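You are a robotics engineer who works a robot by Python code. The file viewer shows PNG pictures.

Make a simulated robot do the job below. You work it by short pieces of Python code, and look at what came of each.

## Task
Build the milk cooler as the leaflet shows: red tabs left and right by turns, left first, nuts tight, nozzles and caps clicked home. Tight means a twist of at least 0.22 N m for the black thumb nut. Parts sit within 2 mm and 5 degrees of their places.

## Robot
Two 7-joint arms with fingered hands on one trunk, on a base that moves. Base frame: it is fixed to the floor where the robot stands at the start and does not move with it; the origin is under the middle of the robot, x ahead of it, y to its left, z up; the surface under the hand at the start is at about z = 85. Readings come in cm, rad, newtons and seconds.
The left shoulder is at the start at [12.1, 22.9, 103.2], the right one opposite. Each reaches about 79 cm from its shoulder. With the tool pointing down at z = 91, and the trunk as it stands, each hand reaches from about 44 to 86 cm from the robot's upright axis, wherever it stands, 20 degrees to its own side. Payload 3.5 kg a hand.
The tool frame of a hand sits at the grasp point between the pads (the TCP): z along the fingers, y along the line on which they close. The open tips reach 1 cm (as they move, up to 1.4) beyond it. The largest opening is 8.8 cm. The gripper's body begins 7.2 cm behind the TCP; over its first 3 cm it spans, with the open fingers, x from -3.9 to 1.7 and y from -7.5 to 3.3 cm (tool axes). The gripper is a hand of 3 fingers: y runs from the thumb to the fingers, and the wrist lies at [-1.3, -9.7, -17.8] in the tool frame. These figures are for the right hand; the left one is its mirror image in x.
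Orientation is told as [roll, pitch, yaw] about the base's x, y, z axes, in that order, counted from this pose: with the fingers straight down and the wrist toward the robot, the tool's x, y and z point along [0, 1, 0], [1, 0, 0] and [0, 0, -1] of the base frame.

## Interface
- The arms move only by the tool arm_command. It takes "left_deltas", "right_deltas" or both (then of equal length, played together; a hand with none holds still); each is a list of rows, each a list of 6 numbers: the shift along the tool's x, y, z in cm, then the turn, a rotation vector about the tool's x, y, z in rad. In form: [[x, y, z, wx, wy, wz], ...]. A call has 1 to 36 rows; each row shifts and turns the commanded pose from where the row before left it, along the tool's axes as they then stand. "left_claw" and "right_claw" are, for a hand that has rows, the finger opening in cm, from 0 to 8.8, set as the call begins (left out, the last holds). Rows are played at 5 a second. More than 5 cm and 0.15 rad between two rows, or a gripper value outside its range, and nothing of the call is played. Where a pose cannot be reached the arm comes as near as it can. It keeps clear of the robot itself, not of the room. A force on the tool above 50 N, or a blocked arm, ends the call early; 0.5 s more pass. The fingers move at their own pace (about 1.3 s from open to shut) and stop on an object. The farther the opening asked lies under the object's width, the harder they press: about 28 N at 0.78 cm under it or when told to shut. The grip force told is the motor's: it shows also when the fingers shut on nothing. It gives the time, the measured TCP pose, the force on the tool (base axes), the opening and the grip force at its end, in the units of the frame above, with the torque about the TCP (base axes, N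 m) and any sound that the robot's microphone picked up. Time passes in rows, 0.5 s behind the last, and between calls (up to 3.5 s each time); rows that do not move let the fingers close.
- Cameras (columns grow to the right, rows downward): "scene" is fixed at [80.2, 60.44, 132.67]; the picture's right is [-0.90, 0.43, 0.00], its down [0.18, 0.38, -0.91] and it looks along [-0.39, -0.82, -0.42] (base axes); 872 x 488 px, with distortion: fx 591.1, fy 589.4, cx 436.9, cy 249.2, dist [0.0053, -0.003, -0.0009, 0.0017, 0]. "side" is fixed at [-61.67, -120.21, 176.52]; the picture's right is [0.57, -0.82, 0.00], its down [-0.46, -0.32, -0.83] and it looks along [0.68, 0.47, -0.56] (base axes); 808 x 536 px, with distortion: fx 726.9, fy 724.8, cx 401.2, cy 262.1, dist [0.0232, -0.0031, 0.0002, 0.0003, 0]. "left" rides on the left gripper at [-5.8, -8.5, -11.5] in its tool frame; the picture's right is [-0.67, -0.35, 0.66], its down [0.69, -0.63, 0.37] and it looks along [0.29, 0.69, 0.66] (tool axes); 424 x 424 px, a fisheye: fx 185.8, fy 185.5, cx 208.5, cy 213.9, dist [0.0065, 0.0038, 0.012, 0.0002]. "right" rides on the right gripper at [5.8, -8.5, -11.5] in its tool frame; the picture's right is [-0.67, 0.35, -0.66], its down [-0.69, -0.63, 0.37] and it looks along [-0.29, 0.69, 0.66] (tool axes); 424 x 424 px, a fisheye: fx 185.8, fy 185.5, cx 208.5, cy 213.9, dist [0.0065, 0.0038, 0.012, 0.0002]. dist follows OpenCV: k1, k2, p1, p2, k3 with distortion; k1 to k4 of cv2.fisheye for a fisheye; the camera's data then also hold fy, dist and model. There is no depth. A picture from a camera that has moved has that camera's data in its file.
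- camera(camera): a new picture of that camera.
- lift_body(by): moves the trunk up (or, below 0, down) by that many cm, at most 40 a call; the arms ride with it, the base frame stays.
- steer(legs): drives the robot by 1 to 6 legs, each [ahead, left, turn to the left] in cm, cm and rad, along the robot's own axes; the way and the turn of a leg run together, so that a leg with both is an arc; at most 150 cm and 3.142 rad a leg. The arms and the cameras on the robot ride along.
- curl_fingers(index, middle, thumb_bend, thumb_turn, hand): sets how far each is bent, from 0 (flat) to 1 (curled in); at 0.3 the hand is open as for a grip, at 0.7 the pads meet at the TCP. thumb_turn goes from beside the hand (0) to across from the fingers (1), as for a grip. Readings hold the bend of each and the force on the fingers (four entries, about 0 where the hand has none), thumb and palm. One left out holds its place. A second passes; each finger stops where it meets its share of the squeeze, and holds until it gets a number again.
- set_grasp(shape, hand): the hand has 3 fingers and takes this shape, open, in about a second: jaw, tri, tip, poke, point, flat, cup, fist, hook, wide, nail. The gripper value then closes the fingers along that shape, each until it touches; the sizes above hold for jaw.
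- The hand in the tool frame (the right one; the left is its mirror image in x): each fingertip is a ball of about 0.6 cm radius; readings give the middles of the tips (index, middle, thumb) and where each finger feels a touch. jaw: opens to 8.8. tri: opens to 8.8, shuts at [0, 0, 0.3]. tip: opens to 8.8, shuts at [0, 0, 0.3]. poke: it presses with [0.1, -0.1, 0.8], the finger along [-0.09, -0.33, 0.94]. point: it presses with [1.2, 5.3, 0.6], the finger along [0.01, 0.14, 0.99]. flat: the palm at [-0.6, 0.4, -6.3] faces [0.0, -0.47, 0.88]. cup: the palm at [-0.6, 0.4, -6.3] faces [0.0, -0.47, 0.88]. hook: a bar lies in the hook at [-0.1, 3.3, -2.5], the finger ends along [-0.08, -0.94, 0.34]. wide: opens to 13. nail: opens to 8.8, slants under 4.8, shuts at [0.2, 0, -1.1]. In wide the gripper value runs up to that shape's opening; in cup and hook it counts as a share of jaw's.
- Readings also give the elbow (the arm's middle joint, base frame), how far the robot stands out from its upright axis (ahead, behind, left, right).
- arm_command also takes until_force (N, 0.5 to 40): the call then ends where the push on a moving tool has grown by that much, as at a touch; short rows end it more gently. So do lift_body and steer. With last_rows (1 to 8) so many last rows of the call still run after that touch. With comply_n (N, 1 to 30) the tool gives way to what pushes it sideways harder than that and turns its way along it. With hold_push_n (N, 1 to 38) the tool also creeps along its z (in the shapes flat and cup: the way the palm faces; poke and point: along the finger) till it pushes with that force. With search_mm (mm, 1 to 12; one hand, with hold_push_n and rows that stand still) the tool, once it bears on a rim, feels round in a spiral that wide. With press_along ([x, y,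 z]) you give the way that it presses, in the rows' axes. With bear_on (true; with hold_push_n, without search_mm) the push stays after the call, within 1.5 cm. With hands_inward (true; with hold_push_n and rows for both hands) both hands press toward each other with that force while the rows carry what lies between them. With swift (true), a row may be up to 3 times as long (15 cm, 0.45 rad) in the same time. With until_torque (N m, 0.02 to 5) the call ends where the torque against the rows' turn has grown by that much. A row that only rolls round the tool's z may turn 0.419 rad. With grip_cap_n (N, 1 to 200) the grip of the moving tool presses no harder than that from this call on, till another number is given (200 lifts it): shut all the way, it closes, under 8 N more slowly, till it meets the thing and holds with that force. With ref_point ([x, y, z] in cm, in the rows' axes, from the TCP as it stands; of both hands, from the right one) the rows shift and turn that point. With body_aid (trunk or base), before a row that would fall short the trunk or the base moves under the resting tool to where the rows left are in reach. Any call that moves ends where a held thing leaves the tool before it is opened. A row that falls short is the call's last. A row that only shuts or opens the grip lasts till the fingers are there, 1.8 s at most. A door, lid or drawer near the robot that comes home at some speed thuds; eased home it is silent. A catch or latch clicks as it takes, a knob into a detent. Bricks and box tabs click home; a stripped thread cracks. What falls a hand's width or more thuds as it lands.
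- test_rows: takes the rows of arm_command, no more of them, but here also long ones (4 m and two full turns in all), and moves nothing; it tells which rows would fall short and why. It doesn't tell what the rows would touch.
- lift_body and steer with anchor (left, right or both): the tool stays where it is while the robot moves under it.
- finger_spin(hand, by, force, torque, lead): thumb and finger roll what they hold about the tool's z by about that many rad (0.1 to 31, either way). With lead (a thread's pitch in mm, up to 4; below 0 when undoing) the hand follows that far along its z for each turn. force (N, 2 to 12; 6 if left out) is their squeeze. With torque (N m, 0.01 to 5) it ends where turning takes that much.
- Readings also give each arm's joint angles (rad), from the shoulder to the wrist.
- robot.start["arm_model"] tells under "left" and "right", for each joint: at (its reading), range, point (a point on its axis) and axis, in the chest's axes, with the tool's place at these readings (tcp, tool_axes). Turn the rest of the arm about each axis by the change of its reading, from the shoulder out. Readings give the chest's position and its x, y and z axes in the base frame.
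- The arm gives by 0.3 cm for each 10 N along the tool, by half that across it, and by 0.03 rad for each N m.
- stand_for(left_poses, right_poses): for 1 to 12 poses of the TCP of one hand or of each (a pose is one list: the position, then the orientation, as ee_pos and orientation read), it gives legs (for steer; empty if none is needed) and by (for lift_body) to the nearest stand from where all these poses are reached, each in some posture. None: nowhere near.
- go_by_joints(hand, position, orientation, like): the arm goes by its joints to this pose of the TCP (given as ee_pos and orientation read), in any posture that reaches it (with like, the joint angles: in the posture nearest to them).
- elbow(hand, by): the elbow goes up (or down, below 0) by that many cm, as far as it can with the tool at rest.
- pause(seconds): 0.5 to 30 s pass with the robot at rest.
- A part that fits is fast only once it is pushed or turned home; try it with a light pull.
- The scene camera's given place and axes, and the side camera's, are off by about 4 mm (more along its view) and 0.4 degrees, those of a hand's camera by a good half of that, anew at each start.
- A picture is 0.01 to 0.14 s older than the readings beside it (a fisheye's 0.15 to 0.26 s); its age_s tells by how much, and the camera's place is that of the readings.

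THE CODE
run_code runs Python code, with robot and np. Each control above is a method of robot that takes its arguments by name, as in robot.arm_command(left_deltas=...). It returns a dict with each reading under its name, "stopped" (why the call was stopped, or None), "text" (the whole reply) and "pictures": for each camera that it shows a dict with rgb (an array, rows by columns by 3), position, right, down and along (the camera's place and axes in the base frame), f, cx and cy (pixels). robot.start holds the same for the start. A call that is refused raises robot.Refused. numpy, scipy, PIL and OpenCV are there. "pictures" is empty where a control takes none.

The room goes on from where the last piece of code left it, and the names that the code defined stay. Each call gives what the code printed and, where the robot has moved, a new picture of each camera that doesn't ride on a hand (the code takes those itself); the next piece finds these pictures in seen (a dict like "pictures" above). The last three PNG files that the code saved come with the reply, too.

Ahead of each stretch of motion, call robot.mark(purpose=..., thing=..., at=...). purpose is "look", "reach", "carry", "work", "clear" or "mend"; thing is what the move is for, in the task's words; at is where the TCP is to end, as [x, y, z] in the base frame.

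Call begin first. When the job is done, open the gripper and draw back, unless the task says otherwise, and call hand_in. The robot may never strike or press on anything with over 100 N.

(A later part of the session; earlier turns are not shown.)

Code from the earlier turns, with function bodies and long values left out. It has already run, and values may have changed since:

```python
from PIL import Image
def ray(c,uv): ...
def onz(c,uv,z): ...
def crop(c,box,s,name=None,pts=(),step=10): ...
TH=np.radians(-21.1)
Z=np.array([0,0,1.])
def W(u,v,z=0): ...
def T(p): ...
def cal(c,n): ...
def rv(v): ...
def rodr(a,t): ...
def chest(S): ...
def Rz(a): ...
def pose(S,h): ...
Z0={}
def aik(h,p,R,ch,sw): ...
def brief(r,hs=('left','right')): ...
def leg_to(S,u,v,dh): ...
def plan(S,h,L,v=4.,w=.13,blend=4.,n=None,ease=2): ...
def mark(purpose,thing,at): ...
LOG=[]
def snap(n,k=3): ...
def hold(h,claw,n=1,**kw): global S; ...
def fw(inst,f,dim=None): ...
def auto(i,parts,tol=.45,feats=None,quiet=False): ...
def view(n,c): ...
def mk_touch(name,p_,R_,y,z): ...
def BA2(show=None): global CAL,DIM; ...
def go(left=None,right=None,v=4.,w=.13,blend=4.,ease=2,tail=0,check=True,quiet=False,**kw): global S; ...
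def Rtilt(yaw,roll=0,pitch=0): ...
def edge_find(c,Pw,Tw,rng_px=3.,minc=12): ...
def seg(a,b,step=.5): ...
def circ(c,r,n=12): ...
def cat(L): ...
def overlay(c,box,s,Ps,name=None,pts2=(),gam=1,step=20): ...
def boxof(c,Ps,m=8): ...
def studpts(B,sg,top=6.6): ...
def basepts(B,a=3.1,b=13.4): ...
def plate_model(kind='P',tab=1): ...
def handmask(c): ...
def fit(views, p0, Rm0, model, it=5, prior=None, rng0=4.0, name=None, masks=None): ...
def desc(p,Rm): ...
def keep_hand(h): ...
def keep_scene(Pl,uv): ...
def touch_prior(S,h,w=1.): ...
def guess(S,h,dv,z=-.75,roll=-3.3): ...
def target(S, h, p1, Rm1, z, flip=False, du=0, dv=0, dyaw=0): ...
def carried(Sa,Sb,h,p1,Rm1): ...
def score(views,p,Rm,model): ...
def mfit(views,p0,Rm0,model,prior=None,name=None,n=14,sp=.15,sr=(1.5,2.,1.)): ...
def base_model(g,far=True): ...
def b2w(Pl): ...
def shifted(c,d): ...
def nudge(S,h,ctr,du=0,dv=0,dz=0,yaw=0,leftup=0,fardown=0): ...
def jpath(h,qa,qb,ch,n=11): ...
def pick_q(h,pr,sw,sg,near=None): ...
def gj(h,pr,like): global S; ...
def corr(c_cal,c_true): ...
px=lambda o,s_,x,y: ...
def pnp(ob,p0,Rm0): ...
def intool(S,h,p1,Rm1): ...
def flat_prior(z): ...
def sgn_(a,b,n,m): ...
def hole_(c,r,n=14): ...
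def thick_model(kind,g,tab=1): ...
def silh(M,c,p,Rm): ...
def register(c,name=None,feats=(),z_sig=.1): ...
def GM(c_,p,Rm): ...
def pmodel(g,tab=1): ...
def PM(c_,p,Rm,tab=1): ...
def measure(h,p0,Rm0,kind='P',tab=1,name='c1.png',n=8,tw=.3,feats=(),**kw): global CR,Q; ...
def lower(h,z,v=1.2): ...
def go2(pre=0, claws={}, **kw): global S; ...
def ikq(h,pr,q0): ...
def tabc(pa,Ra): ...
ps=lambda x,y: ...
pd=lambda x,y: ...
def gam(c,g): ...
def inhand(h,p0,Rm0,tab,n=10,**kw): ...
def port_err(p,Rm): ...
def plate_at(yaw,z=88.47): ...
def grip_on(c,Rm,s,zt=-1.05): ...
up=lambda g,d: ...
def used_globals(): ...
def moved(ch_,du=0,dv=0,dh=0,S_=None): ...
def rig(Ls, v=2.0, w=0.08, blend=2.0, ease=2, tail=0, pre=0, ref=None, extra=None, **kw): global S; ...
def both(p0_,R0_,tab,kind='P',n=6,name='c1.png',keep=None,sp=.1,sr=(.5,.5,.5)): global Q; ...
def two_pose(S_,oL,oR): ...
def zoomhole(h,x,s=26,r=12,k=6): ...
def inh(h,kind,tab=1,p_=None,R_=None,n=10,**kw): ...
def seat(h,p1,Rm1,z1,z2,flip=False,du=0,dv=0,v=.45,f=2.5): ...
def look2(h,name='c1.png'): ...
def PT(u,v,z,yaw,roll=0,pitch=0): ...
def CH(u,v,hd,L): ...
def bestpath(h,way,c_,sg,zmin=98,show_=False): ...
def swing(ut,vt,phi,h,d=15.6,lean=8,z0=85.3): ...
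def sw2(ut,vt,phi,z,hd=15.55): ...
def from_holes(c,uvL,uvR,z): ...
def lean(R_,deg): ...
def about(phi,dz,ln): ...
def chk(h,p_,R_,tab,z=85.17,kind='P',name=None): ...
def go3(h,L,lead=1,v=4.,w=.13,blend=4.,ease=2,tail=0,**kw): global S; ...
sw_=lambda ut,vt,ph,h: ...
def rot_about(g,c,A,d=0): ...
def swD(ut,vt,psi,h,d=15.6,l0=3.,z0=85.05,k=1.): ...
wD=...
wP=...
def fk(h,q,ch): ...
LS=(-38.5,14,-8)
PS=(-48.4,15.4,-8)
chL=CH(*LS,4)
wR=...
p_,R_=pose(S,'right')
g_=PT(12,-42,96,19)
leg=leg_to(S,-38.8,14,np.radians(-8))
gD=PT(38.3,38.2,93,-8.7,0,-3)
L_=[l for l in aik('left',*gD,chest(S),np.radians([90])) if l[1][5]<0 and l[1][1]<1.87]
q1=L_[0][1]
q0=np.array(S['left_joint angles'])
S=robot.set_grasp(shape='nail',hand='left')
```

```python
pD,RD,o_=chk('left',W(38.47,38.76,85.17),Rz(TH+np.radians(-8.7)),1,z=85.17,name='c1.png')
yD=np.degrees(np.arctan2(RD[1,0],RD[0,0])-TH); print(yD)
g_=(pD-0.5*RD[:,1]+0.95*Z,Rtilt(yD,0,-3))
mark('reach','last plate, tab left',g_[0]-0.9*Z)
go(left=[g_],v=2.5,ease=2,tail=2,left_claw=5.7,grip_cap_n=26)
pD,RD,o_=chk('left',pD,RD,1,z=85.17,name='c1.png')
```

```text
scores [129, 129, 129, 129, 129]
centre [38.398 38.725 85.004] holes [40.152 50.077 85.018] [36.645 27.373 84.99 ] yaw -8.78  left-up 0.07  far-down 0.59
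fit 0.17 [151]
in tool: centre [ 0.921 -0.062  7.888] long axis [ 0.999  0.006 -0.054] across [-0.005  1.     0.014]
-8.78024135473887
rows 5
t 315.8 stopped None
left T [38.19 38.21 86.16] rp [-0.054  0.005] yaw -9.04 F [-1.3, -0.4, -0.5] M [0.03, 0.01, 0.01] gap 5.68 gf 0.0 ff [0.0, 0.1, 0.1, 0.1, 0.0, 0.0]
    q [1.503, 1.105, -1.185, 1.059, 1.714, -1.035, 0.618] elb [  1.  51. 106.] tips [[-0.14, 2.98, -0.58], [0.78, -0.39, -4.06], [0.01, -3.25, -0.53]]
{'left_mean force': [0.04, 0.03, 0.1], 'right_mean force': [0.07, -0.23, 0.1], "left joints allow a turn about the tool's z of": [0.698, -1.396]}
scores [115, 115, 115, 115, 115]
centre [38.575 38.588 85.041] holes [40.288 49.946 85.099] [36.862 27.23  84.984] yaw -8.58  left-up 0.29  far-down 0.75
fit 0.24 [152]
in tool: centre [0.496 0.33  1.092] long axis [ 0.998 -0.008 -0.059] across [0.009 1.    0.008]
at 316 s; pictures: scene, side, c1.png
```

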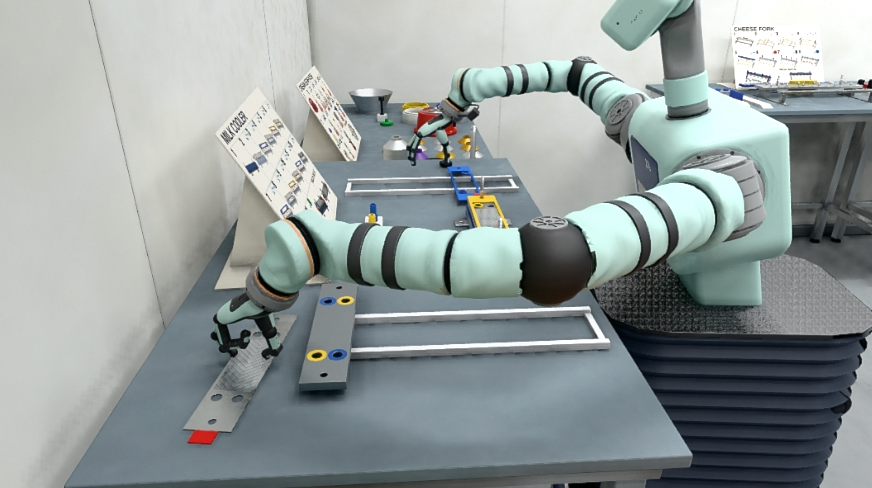

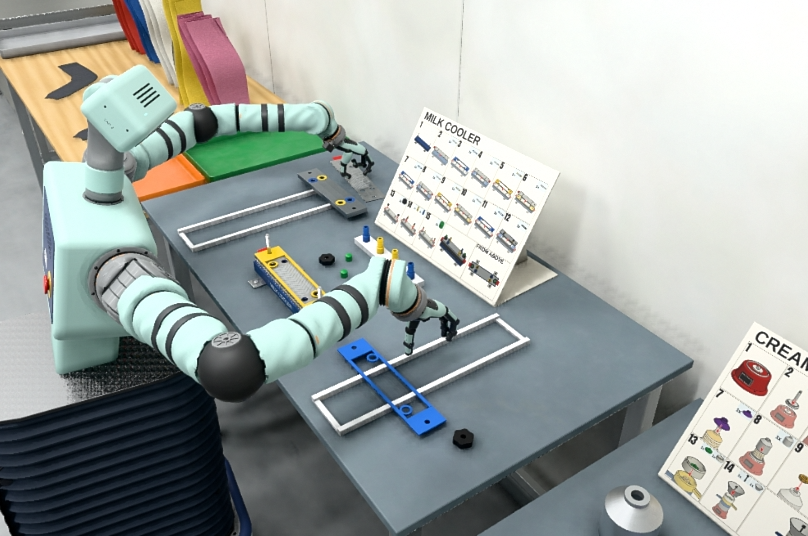

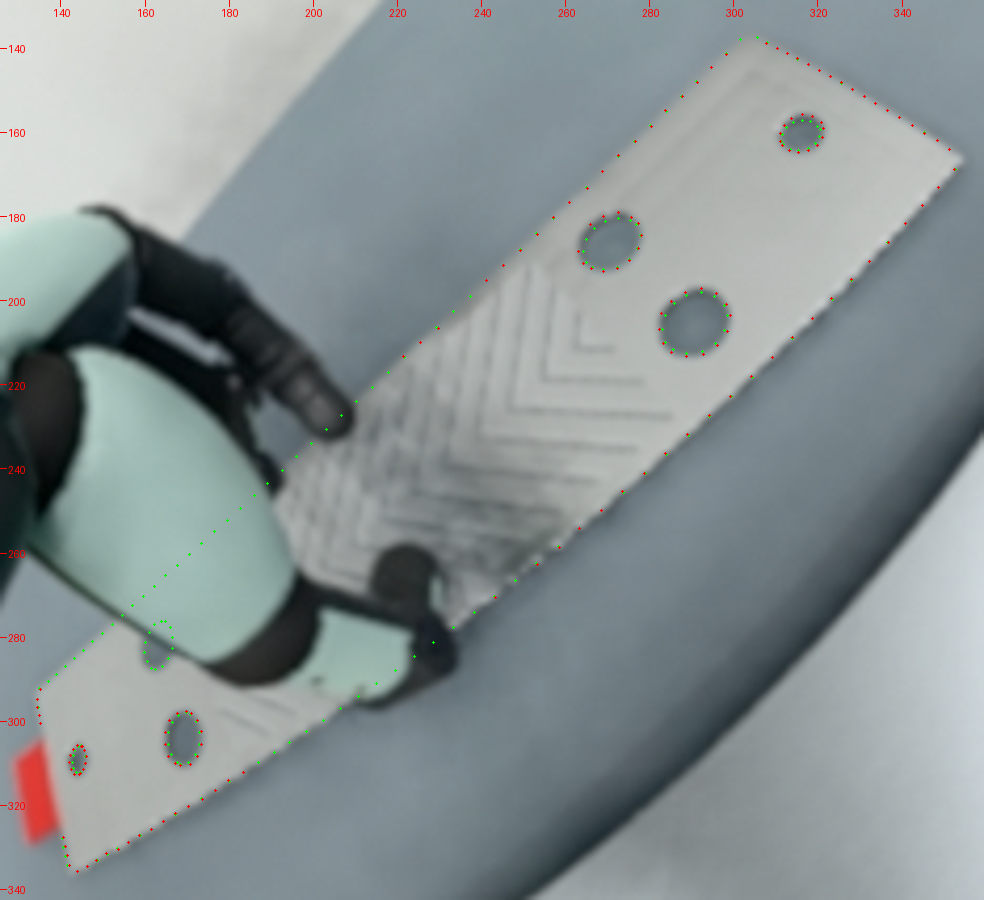

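```python
S=robot.arm_command(left_deltas=[[0.0,0.25,0.25,0,0,-0.005],[0,0.12,0.2,0,0,0],[0.]*6],left_claw=6.05); LOG.append(S); brief(S,['left'])
pD,RD,o_=chk('left',pD,RD,1,z=85.17,name='c1.png')
```

```text
t 316.5 stopped None
left T [38.68 38.12 85.67] rp [-0.054  0.008] yaw -8.58 F [0.0, -0.1, 0.1] M [0.03, 0.01, -0.01] gap 6.01 gf 0.1 ff [0.1, 0.0, 0.1, 0.0, 0.0, 0.0]
    q [1.503, 1.086, -1.185, 1.031, 1.709, -1.031, 0.616] elb [  2.  51. 105.] tips [[0.05, 3.61, -0.29], [0.79, -0.31, -3.94], [-0.04, -3.72, -0.38]]
{"left joints allow a turn about the tool's z of": [0.698, -1.396]}
scores [115, 115, 115, 115, 115]
centre [38.701 38.705 84.883] holes [40.404 50.065 84.927] [36.997 27.345 84.839] yaw -8.53  left-up 0.22  far-down 0.91
fit 0.21 [154]
in tool: centre [ 0.623 -0.061  0.755] long axis [ 0.998 -0.001 -0.058] across [0.001 1.    0.008]
at 317 s; pictures: scene, side, c1.png
```

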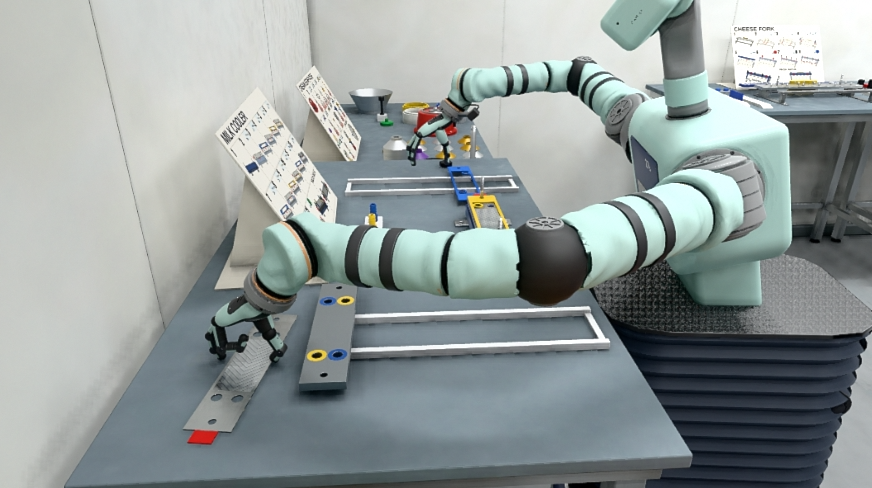

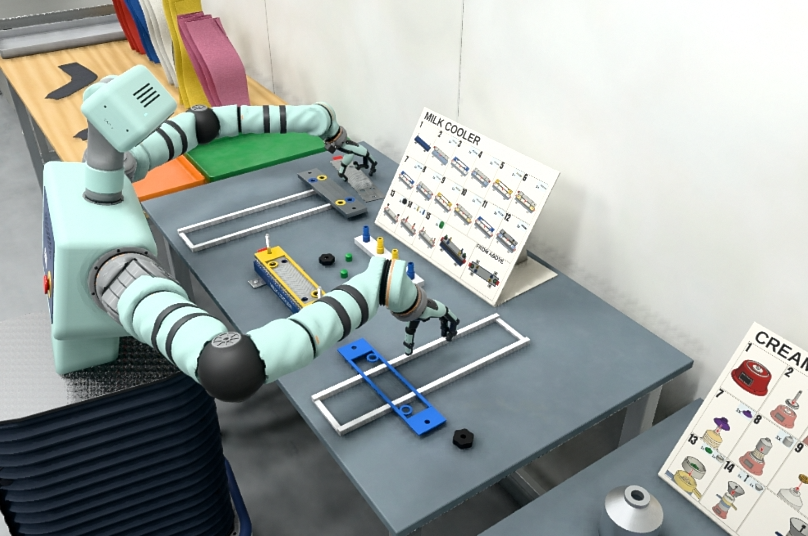

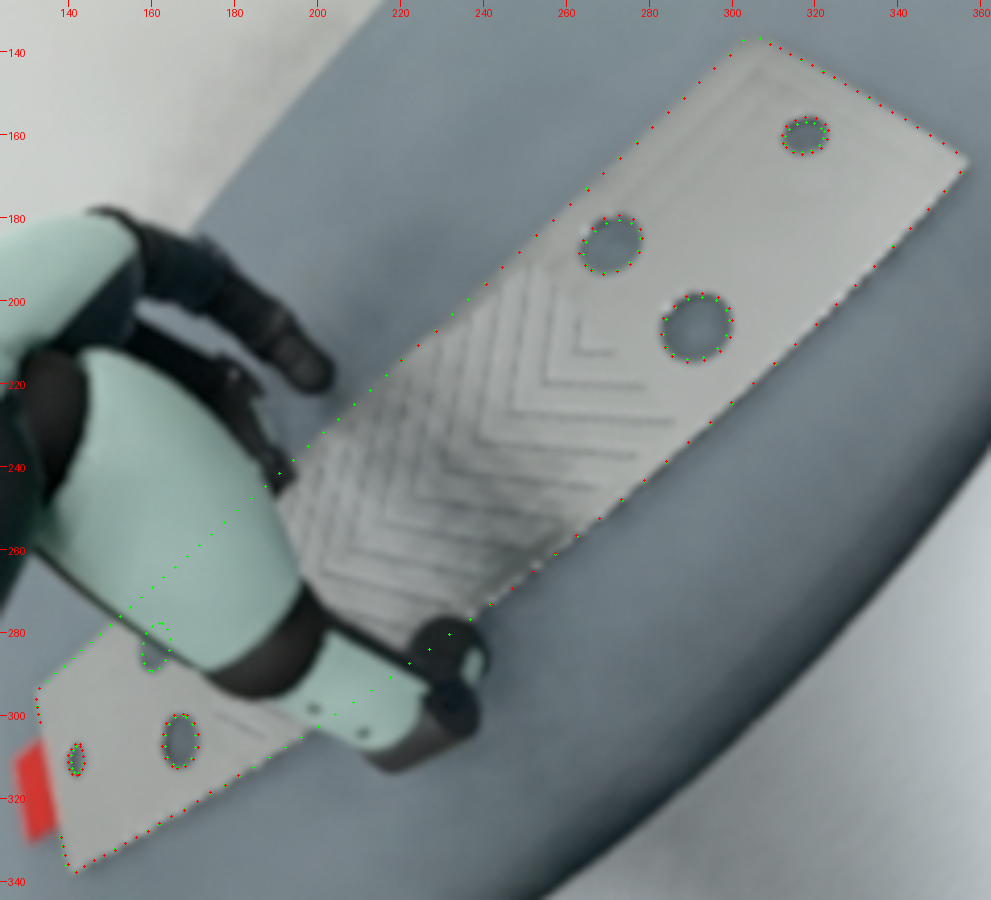

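```python
S=robot.arm_command(left_deltas=[[0.02,0.0,0.25,0,0,0],[0,0.0,0.1,0,0,0],[0.]*6,[0.]*6],hold_push_n=6); LOG.append(S); brief(S,['left'])
t_=S.get('left_touch')
if t_ and t_[0] and t_[2]:
    S=robot.arm_command(left_deltas=[[0,0,0.2,0,0,0],[0,0,0.2,0,0,0],[0.]*6],left_claw=5.35,hold_push_n=6,grip_cap_n=26); LOG.append(S); brief(S,['left'])
```

```text
t 317.6 stopped None
left T [38.44 38.08 85.26] rp [-0.055  0.004] yaw -8.41 F [-1.0, 2.3, 7.1] M [-0.01, 0.0, 0.04] gap 6.03 gf 0.0 ff [3.8, 0.0, 0.1, 0.0, 3.2, 0.0]
    q [1.496, 1.079, -1.185, 1.023, 1.7, -1.021, 0.611] elb [  2.  50. 105.] tips [[0.05, 3.61, -0.29], [0.79, -0.31, -3.94], [-0.04, -3.72, -0.38]]
{'left_mean force': [-0.72, 1.21, 7.74], 'left_touch': [[-0.31, 3.7, 0.29], None, [0.29, -3.65, 0.23]], 'right_mean force': [-0.29, -0.13, -0.27], "left joints allow a turn about the tool's z of": [0.524, -1.396]}
t 318.8 stopped None
left T [38.69 38.01 85.31] rp [-0.051  0.002] yaw -8.41 F [0.2, 1.3, 5.4] M [-0.04, -0.02, 0.02] gap 5.76 gf 16.1 ff [14.8, 0.0, 0.0, 0.0, 14.3, 0.0]
    q [1.492, 1.079, -1.183, 1.025, 1.698, -1.016, 0.611] elb [  2.  50. 105.] tips [[-0.01, 2.97, -0.51], [0.83, -0.32, -4.7], [0.05, -3.08, -0.44]]
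{'left_touch': [[0.22, 2.95, 0.15], None, [0.23, -2.91, 0.18]], "left joints allow a turn about the tool's z of": [0.524, -1.396]}
at 319 s; pictures: scene, side
```

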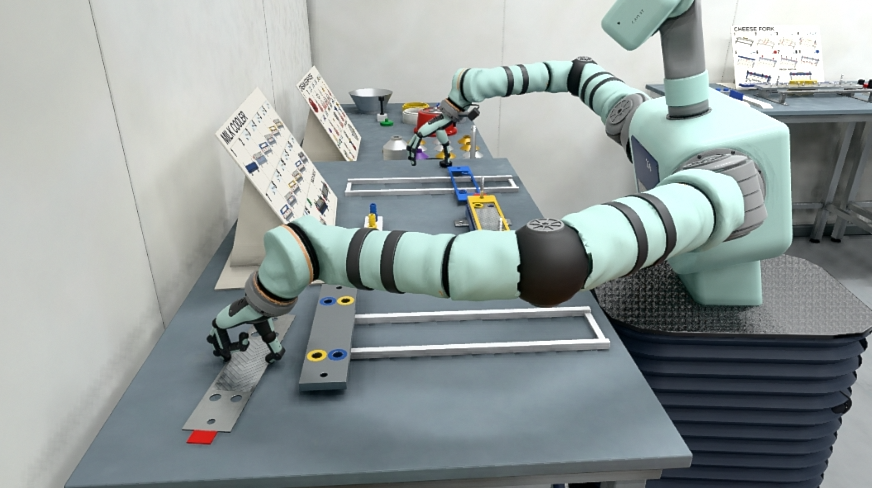

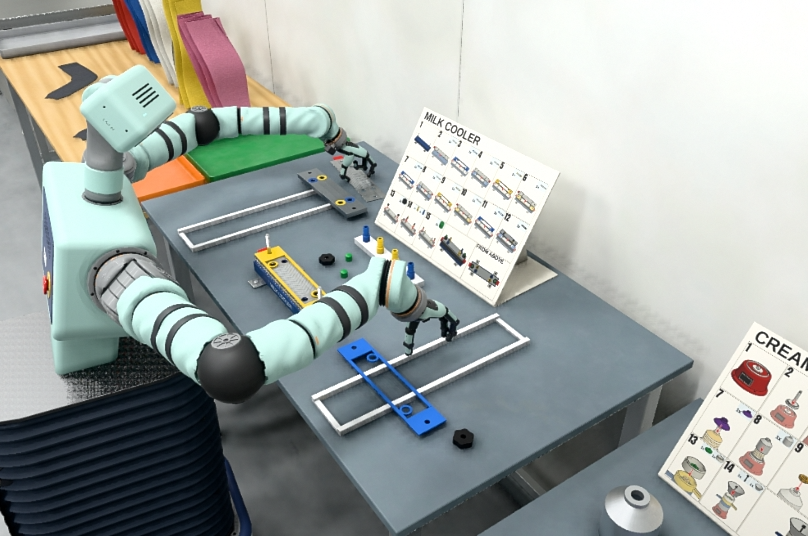

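```python
S=robot.arm_command(left_deltas=[[0,0,-0.1,0,0,0]],left_claw=6.1,hold_push_n=5,grip_cap_n=26); LOG.append(S); brief(S,['left'])
S=robot.arm_command(left_deltas=[[0,0,0.12,0,0,0],[0,0,0.15,0,0,0],[0,0,0.15,0,0,0],[0,0,0.15,0,0,0],[0.]*6],left_claw=4.5,hold_push_n=6,grip_cap_n=6); LOG.append(S); brief(S,['left']); print(S['left_bend'])
```

```text
t 319.5 stopped None
left T [38.65 37.96 85.34] rp [-0.051  0.002] yaw -8.41 F [0.2, -0.9, 6.1] M [-0.04, -0.07, 0.0] gap 5.88 gf 0.0 ff [4.2, 0.0, 0.0, 0.0, 2.2, 0.0]
    q [1.494, 1.082, -1.183, 1.03, 1.698, -1.018, 0.613] elb [  2.  51. 105.] tips [[-0.12, 3.02, -0.41], [0.83, -0.32, -4.7], [-0.13, -3.04, -0.42]]
{'left_touch': [[0.04, 2.93, 0.26], None, [0.3, -3.04, 0.37]], "left joints allow a turn about the tool's z of": [0.698, -1.222]}
t 320.8 stopped None
left T [38.62 38.06 84.98] rp [-0.051  0.002] yaw -8.41 F [1.6, -0.3, 5.5] M [-0.02, -0.04, 0.01] gap 5.06 gf 5.3 ff [8.0, 0.0, 0.0, 0.1, 5.6, 0.1]
    q [1.487, 1.077, -1.183, 1.025, 1.691, -1.009, 0.611] elb [  2.  51. 105.] tips [[0.0, 3.1, -0.88], [0.7, -0.33, -4.49], [0.03, -3.25, -0.95]]
{'left_touch': [[0.18, 2.89, -0.26], None, [0.15, -2.89, -0.28]], "left joints allow a turn about the tool's z of": [0.524, -1.222]}
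[0.52, 0.97, 0.38, 1.0]
at 321 s; pictures: scene, side
```

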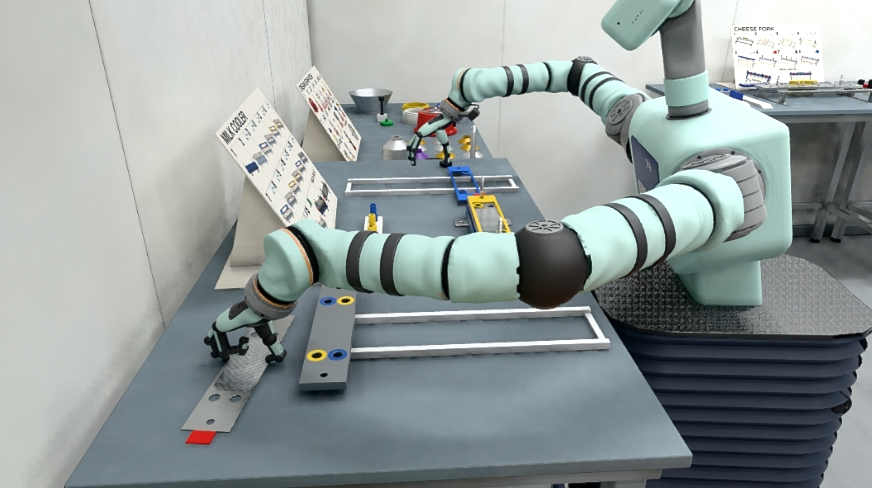

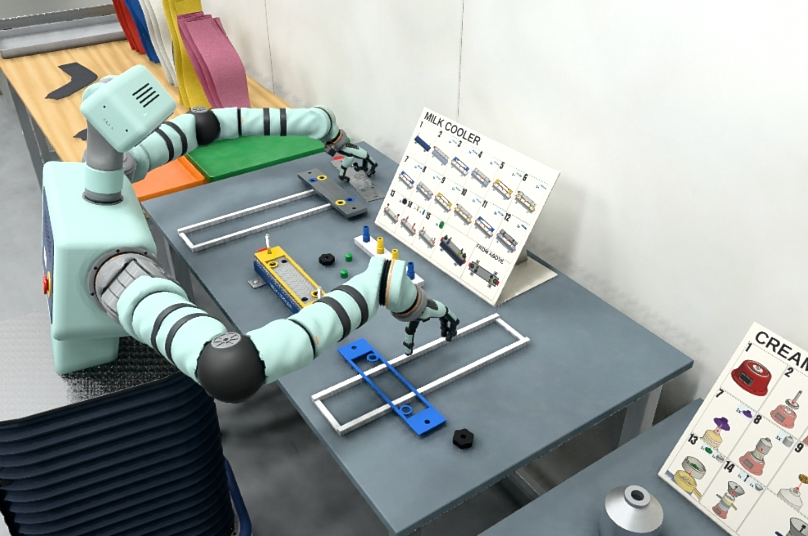

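```python
S=robot.arm_command(left_deltas=[[0,0,0.05,0,0,0],[0.]*6],left_claw=3.0,hold_push_n=7,grip_cap_n=26); LOG.append(S); brief(S,['left'])
pD,RD,o_=chk('left',pD,RD,1,z=85.17,name='c1.png')
p_,R_=pose(S,'left'); te=T(pD+15.15*RD[:,1]); print(te, np.linalg.norm(te[:2]-T(p_)[:2]))
d_=np.linalg.norm(te[:2]-T(p_)[:2]); yD=np.degrees(np.arctan2(RD[1,0],RD[0,0])-TH)
sd=lambda ut,vt,ps,h:swD(ut,vt,ps,h,d=d_,l0=3,z0=85.1,k=.9)
Ls_=[sd(te[0],te[1],-yD,1.2),sd(39.6,55.2,7.5,4.2),sd(30,56,4,4.7),sd(20,55.6,2,4.6),sd(17.3,50.2,0,2.9),PT(17,33.3,86.35,0,0,-2)]
rows_=plan(S,'left',Ls_,4.6,.14,2.,ease=1); print(np.round(rows_,2))
print(robot.test_rows(left_deltas=rows_)['text'])
```

```text
t 321.8 stopped None
left T [38.66 38.14 84.9 ] rp [-0.052  0.006] yaw -8.41 F [-0.7, 0.9, 6.6] M [0.09, 0.14, 0.03] gap 5.05 gf 25.7 ff [22.1, 0.0, 0.0, 0.0, 25.1, 0.1]
    q [1.487, 1.072, -1.182, 1.016, 1.698, -1.018, 0.607] elb [  2.  51. 105.] tips [[-0.12, 3.14, -0.81], [0.69, -0.2, -4.9], [-0.05, -3.1, -0.87]]
{'left_touch': [[0.32, 2.97, -0.27], None, [0.22, -2.8, -0.2]], "left joints allow a turn about the tool's z of": [0.524, -1.222]}
scores [114, 114, 114, 114, 114]
centre [38.862 38.669 85.086] holes [40.537 50.033 85.103] [37.187 27.305 85.069] yaw -8.38  left-up 0.08  far-down 1.18
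fit 0.19 [151]
in tool: centre [ 0.547  0.117 -0.215] long axis [ 0.999 -0.    -0.053] across [0.001 1.    0.015]
[41.071 53.657 85.108] 15.707410448050693
[[ 0.15 -0.06 -1.45 -0.01 -0.06  0.  ]
 [ 0.84 -0.84 -2.13 -0.   -0.13 -0.01]
 [ 0.2  -3.28 -1.19 -0.01 -0.06 -0.02]
 [-0.12 -4.15 -0.21 -0.01 -0.01 -0.03]
 [-0.3  -4.14  0.02 -0.01 -0.   -0.02]
 [-0.42 -4.14  0.19 -0.    0.   -0.01]
 [-1.61 -3.36  1.05 -0.01  0.03 -0.02]
 [-3.28 -1.29  2.21 -0.01  0.07 -0.02]
 [-1.19 -0.41  1.46 -0.    0.13 -0.  ]
 [-0.44 -0.1   0.61 -0.    0.06 -0.  ]]
every row is in reach
left fingertips at the last pose, as now bent (base frame): [[56.5, -8.7, 86.8], [53.8, -6.6, 90.7], [50.8, -6.3, 86.7]]
at 322 s; pictures: scene, side, c1.png
```

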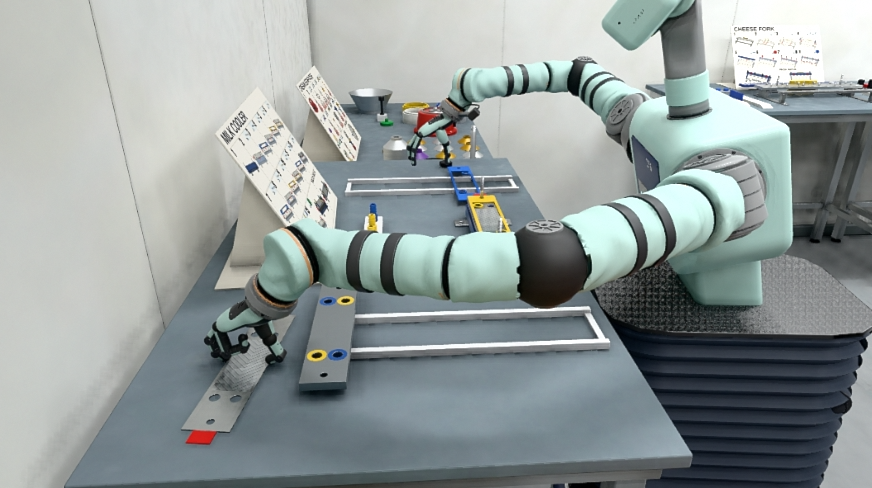

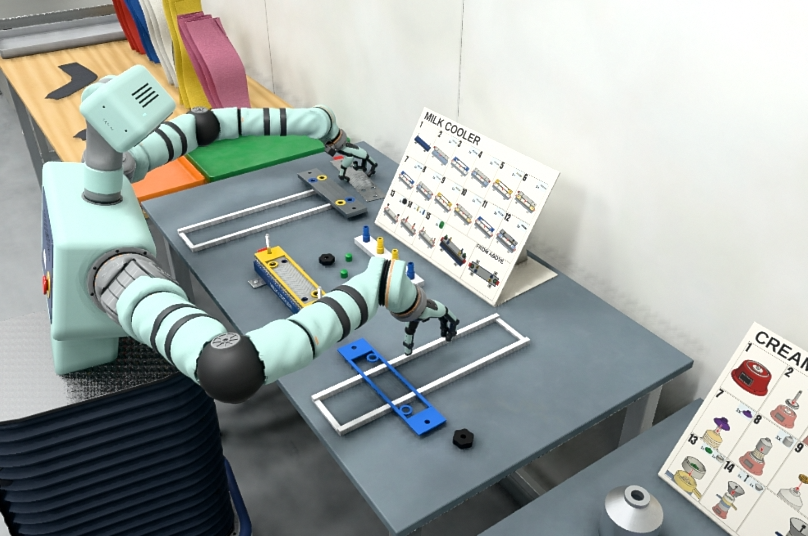

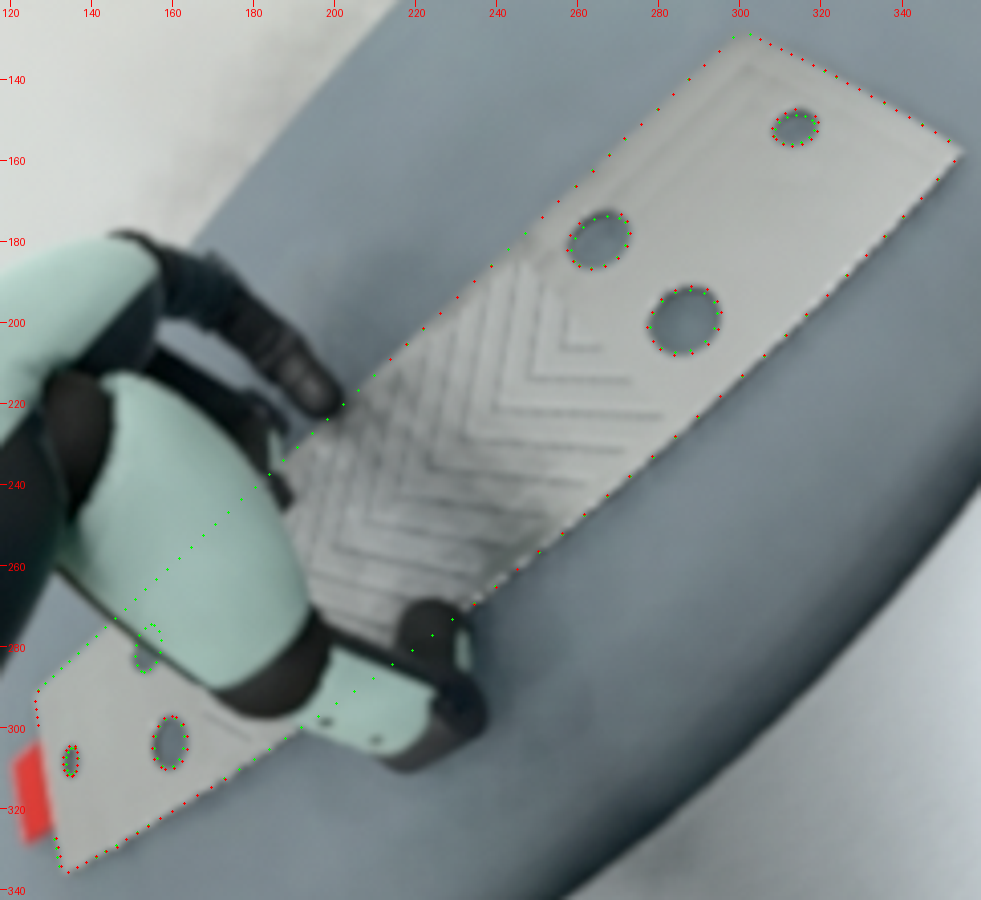

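```python
Ls_[-1]=PT(17,33.3,86.15,0,0,-2)
rows_=[[0,0,-0.35,0,0,0]]+plan(S,'left',Ls_,4.6,.14,2.,ease=1)
mark('carry','last plate, tab left',Ls_[-1][0])
S=robot.arm_command(left_deltas=rows_); LOG.append(S); brief(S,['left'])
r=snap('left'); Image.fromarray(r['rgb']).resize((1060,1060),Image.BICUBIC).save('b.png')
```

```text
t 324.2 stopped stopped in row 11 (left hand): the held thing left the tool; the commanded pose is now the measured one
left T [17.3  35.67 87.92] rp [-0.216 -0.001] yaw -0.67 F [0.0, -0.1, 0.4] M [-0.02, 0.02, 0.03] gap 3.08 gf 0.1 ff [0.0, 0.1, 0.1, 0.0, 0.1, 0.0]
    q [1.258, 1.682, -1.084, 2.173, 1.389, -1.021, 1.543] elb [-11.  62. 111.] tips [[-0.1, 2.12, -1.06], [0.7, -0.29, -3.97], [-0.06, -2.15, -1.17]]
{"left joints allow a turn about the tool's z of": [0.349, -1.047], 'stopped in row 11 (left hand)': 'the held thing left the tool; the commanded pose is now the measured one'}
at 324 s; pictures: scene, side, b.png
```

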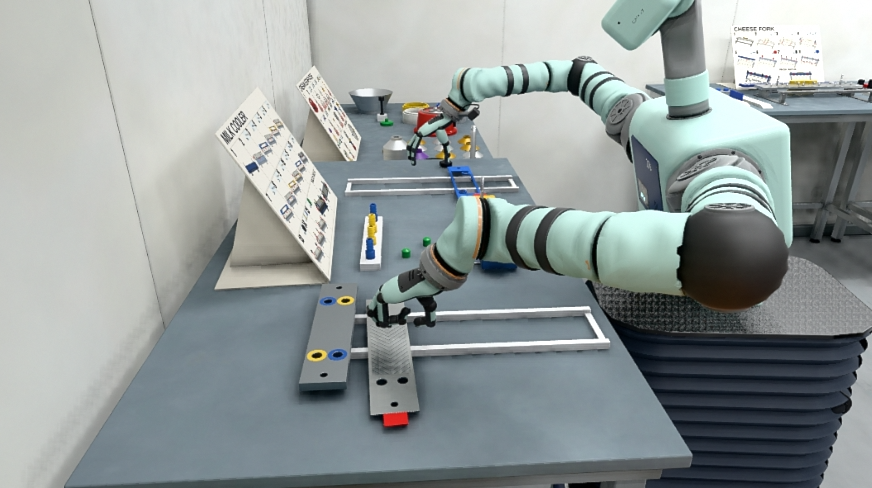

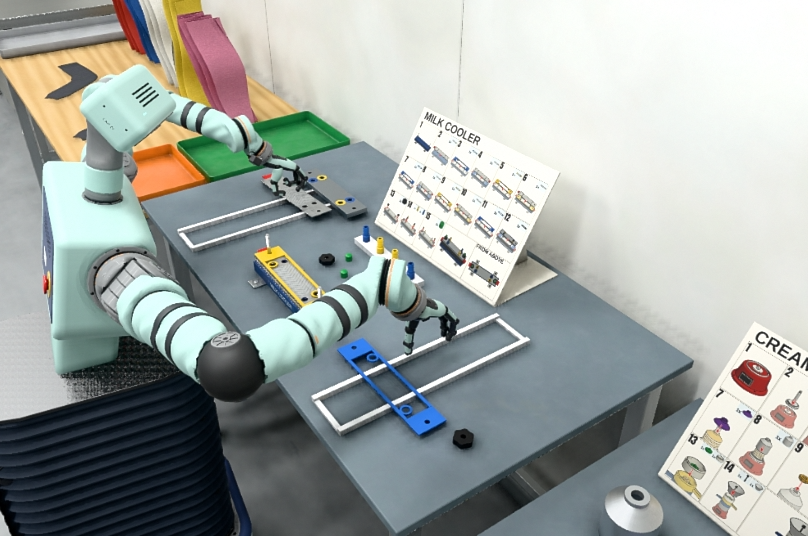

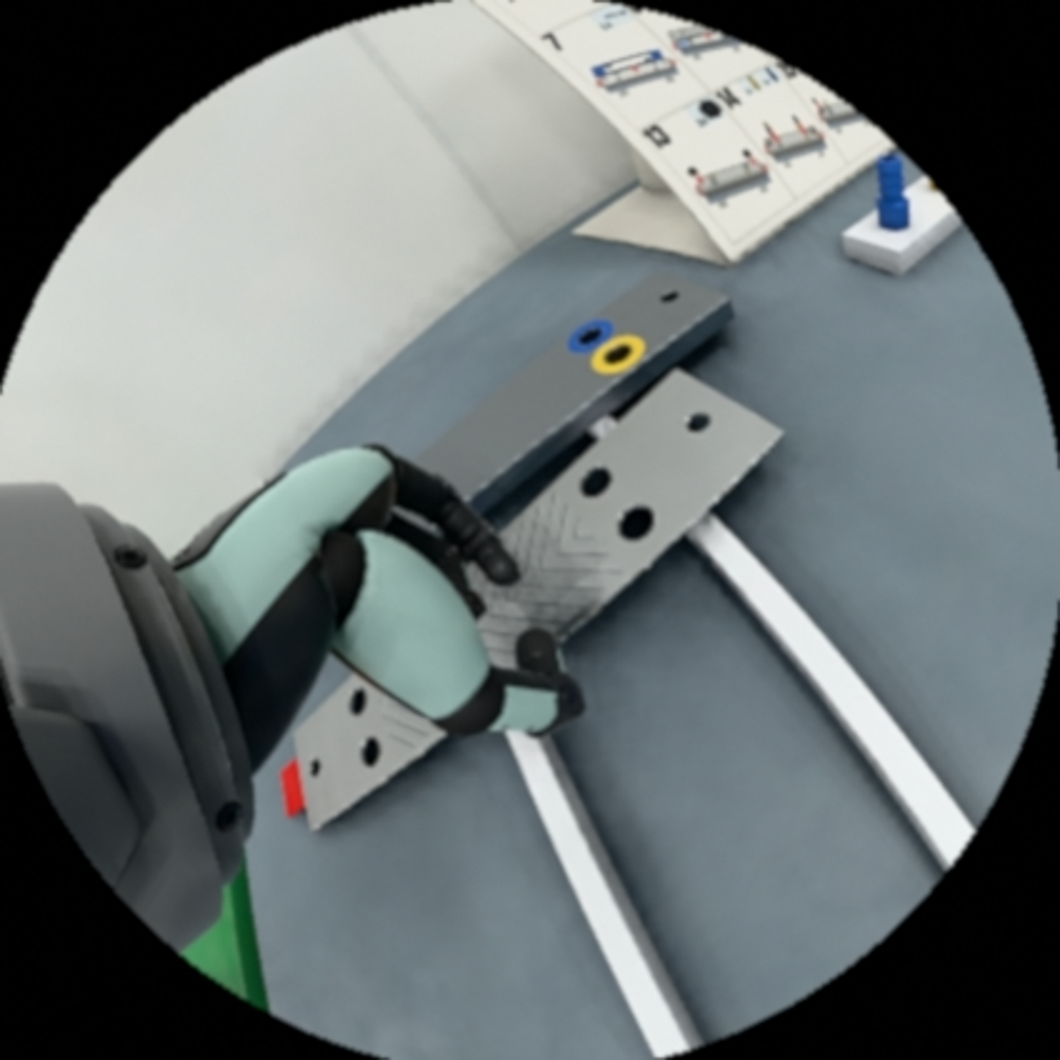

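```python
c=cal(snap('left',3),'left')
pD,RD=from_holes(c,(315/2.5,768/2.5),(697/2.5,421/2.5),86.36)
pD,RD,o_=chk('left',pD,RD,1,z=86.36,name='c1.png')
c=snap('scene'); crop(c,(280,270,460,440),6,'a.png',step=0)
```

```text
hole span 22.77
scores [142, 142, 142, 142, 142]
centre [19.29  38.494 86.677] holes [18.679 49.913 85.59 ] [19.9   27.075 87.764] yaw 3.06  left-up -5.43  far-down -0.32
fit 0.11 [153]
in tool: centre [3.048 1.956 0.605] long axis [ 0.991 -0.065 -0.121] across [ 0.063  0.998 -0.018]
at 324 s; pictures: c1.png, a.png
```

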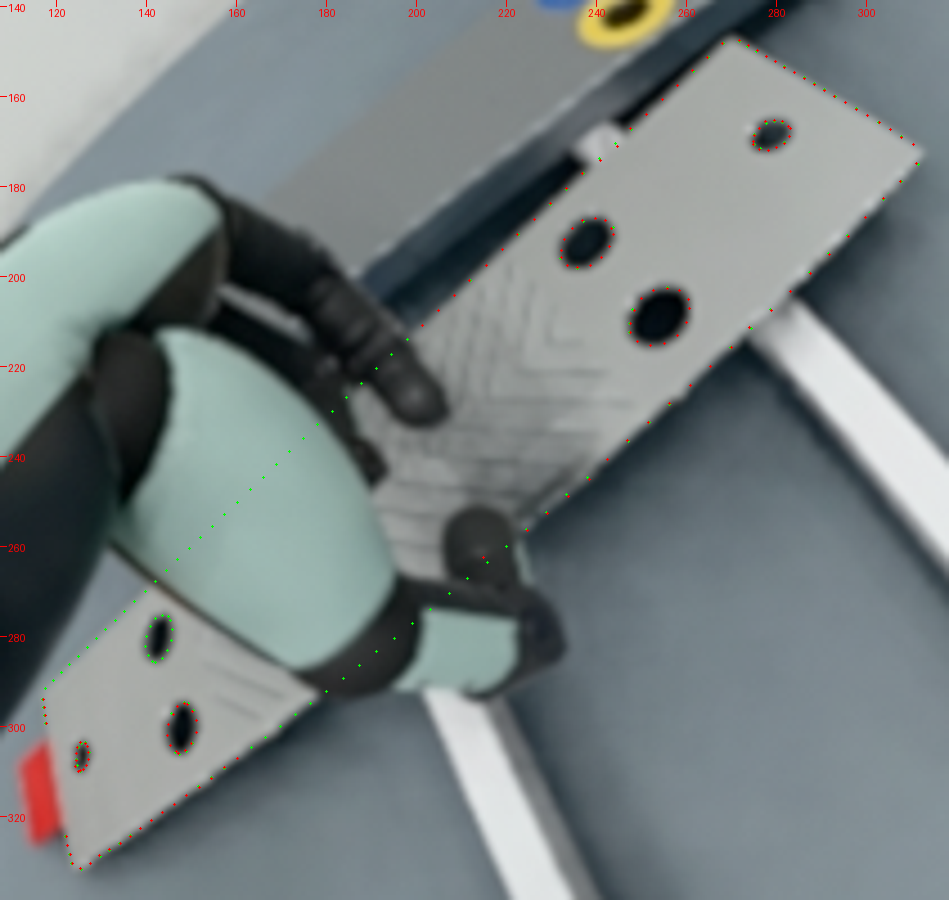

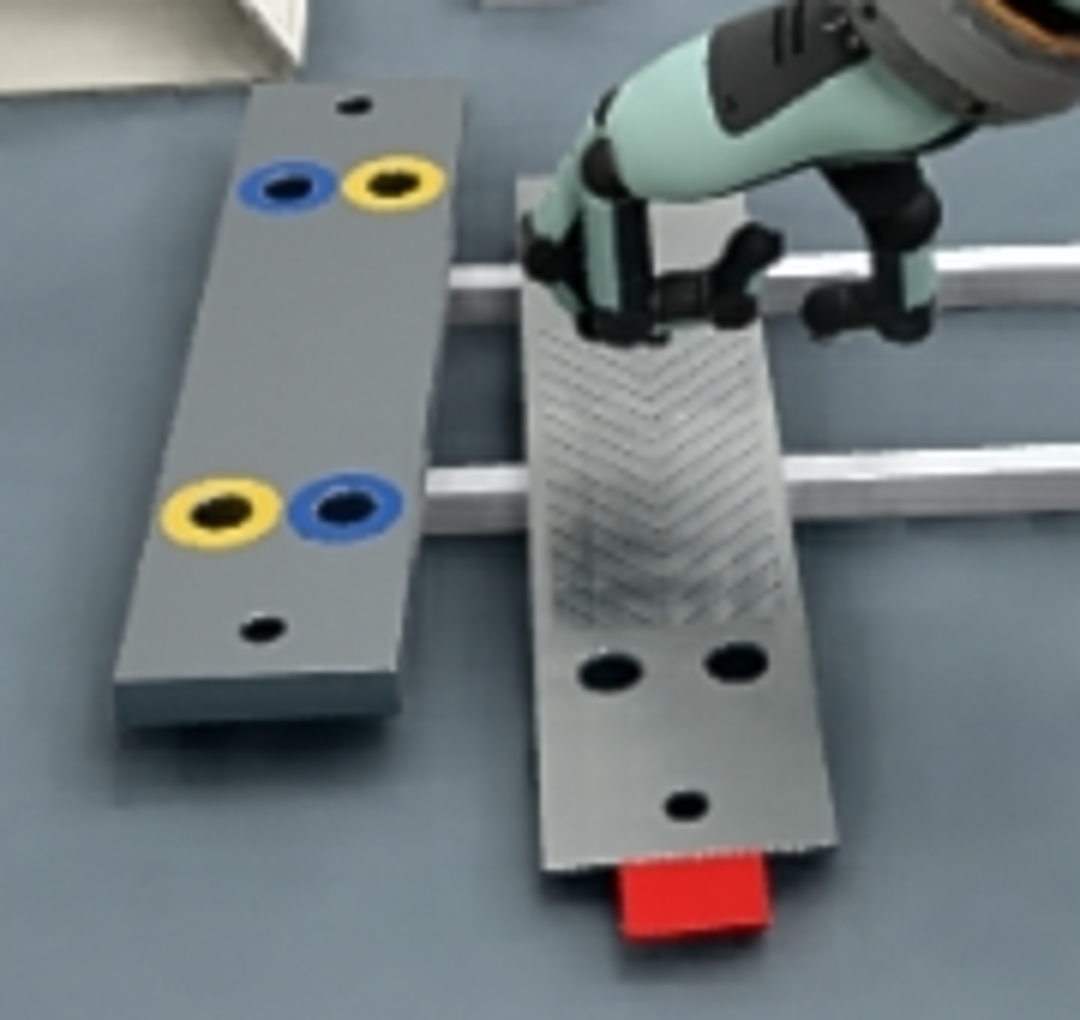

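```python
print([ (r_['time_s'],list(r_['pictures'].keys())) for r_ in LOG[-8:]])
c=cal(snap('scene'),'scene'); p_,R_=pose(S,'left')
def on_tool_x(c,uv,p,R,x0):
    d=ray(c,uv); o=c['position']; t=(x0-R[:,0]@(o-p))/(R[:,0]@d); return R.T@(o+t*d-p)
for nm,uv,x0 in [('index outer',(280+524/6,270+250/6),-0.3),('index knuckle low',(280+540/6,270+280/6),-0.3),('thumb outer',(280+935/6,270+320/6),0),('thumb ball',(280+828/6,270+310/6),0)]:
    print(nm,on_tool_x(c,uv,p_,R_,x0).round(2))
print(S['left_fingertips'])
for nm,uv,z in [('T near-left top',(280+398/6,270+668/6),87.32),('T near-right top',(280+465/6,270+80/6),87.32),('left rail outer top',(280+950/6,270+472/6),86.2),('left rail inner top',(280+950/6,270+447/6),86.2),('right rail inner',(280+1000/6,270+273/6),86.2),('right rail outer',(280+1000/6,270+250/6),86.2)]:
    print(nm,T(onz(c,uv,z)).round(2))
```

```text
[(315.8, []), (316.5, []), (317.6, []), (318.8, []), (319.5, []), (320.8, []), (321.8, []), (324.2, [])]
index outer [-0.3   4.95 -3.03]
index knuckle low [-0.3   4.64 -2.07]
thumb outer [-0.   -4.45 -0.71]
thumb ball [-0.   -1.96 -1.13]
[[-0.1, 2.12, -1.06], [0.7, -0.29, -3.97], [-0.06, -2.15, -1.17]]
T near-left top [24.62 46.45 87.32]
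T near-right top [24.6  20.74 87.32]
left rail outer top [12.69 38.57 86.2 ]
left rail inner top [12.62 37.56 86.2 ]
right rail inner [10.82 29.92 86.2 ]
right rail outer [10.72 28.8  86.2 ]
at 324 s; pictures: none, as the robot has not moved
```

```python
g_=PT(19.35,35.6,87.35,3,0,-2)
mark('mend','last plate, tab left',g_[0]-1.3*Z)
p_,R_=pose(S,'left')
go(left=[up(g_,0.5),g_],v=1.2,w=.08,blend=.5,ease=1,tail=1,left_claw=6.2,grip_cap_n=10)
c=cal(snap('left',3),'left'); pD,RD=mfit([(c,1,keep_hand('left'))],pD-0.3*Z,RD,PM(c,pD,RD,1),None,'c1.png',n=8,sp=.2,sr=(1.,.5,.5)); intool(S,'left',pD,RD)
```

```text
rows 4
t 325.5 stopped None
left T [19.47 35.43 87.4 ] rp [-0.039 -0.002] yaw 3.17 F [-0.1, -0.8, 0.4] M [0.0, 0.01, 0.0] gap 6.2 gf 0.0 ff [0.0, 0.0, 0.1, 0.0, 0.0, 0.1]
    q [1.347, 1.532, -1.119, 2.117, 1.386, -1.358, 1.691] elb [ -7.  60. 109.] tips [[-0.05, 3.71, -0.22], [0.7, -0.29, -3.97], [-0.03, -3.7, -0.27]]
{"left joints allow a turn about the tool's z of": [2.269, -1.047]}
scores [141, 141, 141, 141, 62, 62, 61, 57]
centre [19.411 37.885 86.099] holes [18.747 49.312 85.137] [20.075 26.457 87.06 ] yaw 3.33  left-up -4.80  far-down 0.01
fit 0.12 [152]
in tool: centre [2.498 0.075 1.205] long axis [ 0.999 -0.003  0.045] across [0.003 1.    0.002]
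at 325 s; pictures: scene, side, c1.png
```

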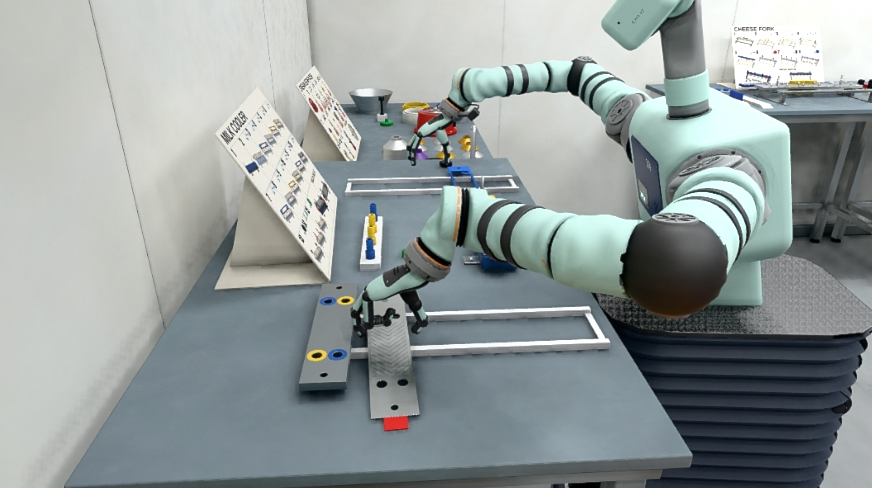

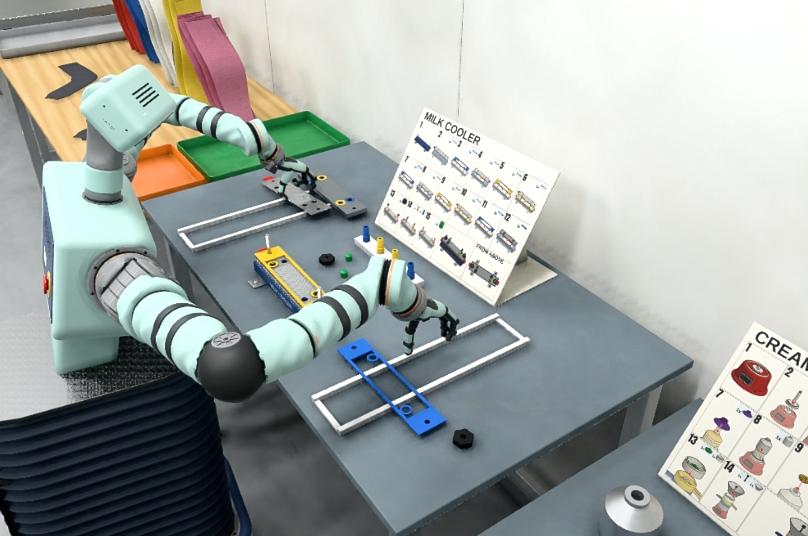

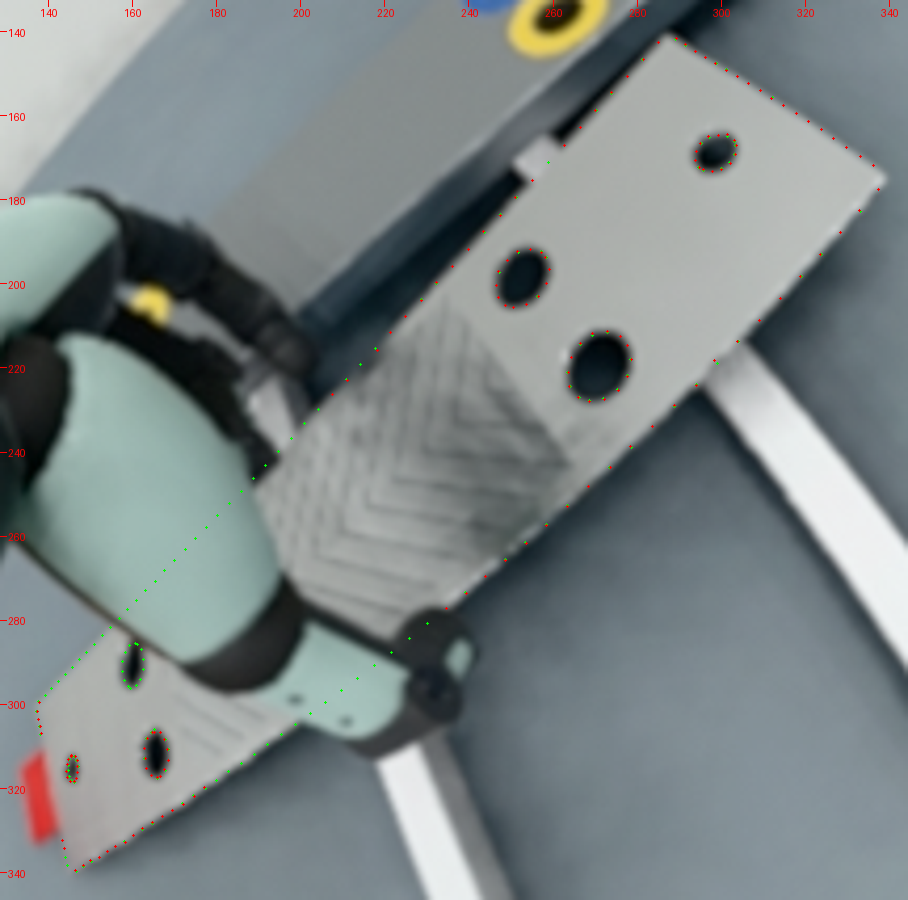

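```python
p_,R_=pose(S,'left')
go(left=[(p_-1.35*Z,R_)],v=.8,ease=1,until_force=3)
hold('left',4.5,1,grip_cap_n=9)
```

```text
rows 3
t 326.6 stopped None
left T [19.54 35.52 85.94] rp [-0.039 -0.002] yaw 3.17 F [0.4, -0.3, -0.2] M [0.04, 0.0, 0.02] gap 6.2 gf 0.1 ff [0.0, 0.0, 0.0, 0.0, 0.1, 0.0]
    q [1.318, 1.52, -1.126, 2.112, 1.342, -1.337, 1.7] elb [ -7.  60. 109.] tips [[-0.05, 3.71, -0.22], [0.7, -0.29, -3.97], [-0.03, -3.7, -0.27]]
{"left joints allow a turn about the tool's z of": [2.443, -1.047]}
t 327.7 stopped None
left T [19.57 35.52 85.96] rp [-0.039 -0.002] yaw 3.17 F [1.2, 0.0, -0.2] M [0.03, 0.03, 0.0] gap 5.72 gf 9.1 ff [7.8, 0.0, 0.1, 0.0, 7.1, 0.0]
    q [1.319, 1.52, -1.126, 2.112, 1.342, -1.337, 1.7] elb [ -7.  60. 109.] tips [[-0.01, 3.25, -0.52], [0.7, -0.39, -4.45], [-0.03, -3.36, -0.65]]
{'left_mean force': [0.38, -0.08, 0.09], 'left_touch': [[0.06, 2.92, -0.47], None, [0.02, -2.92, -0.65]], 'right_mean force': [-0.07, 0.02, -0.24], "left joints allow a turn about the tool's z of": [2.443, -1.047]}
at 328 s; pictures: scene, side
```

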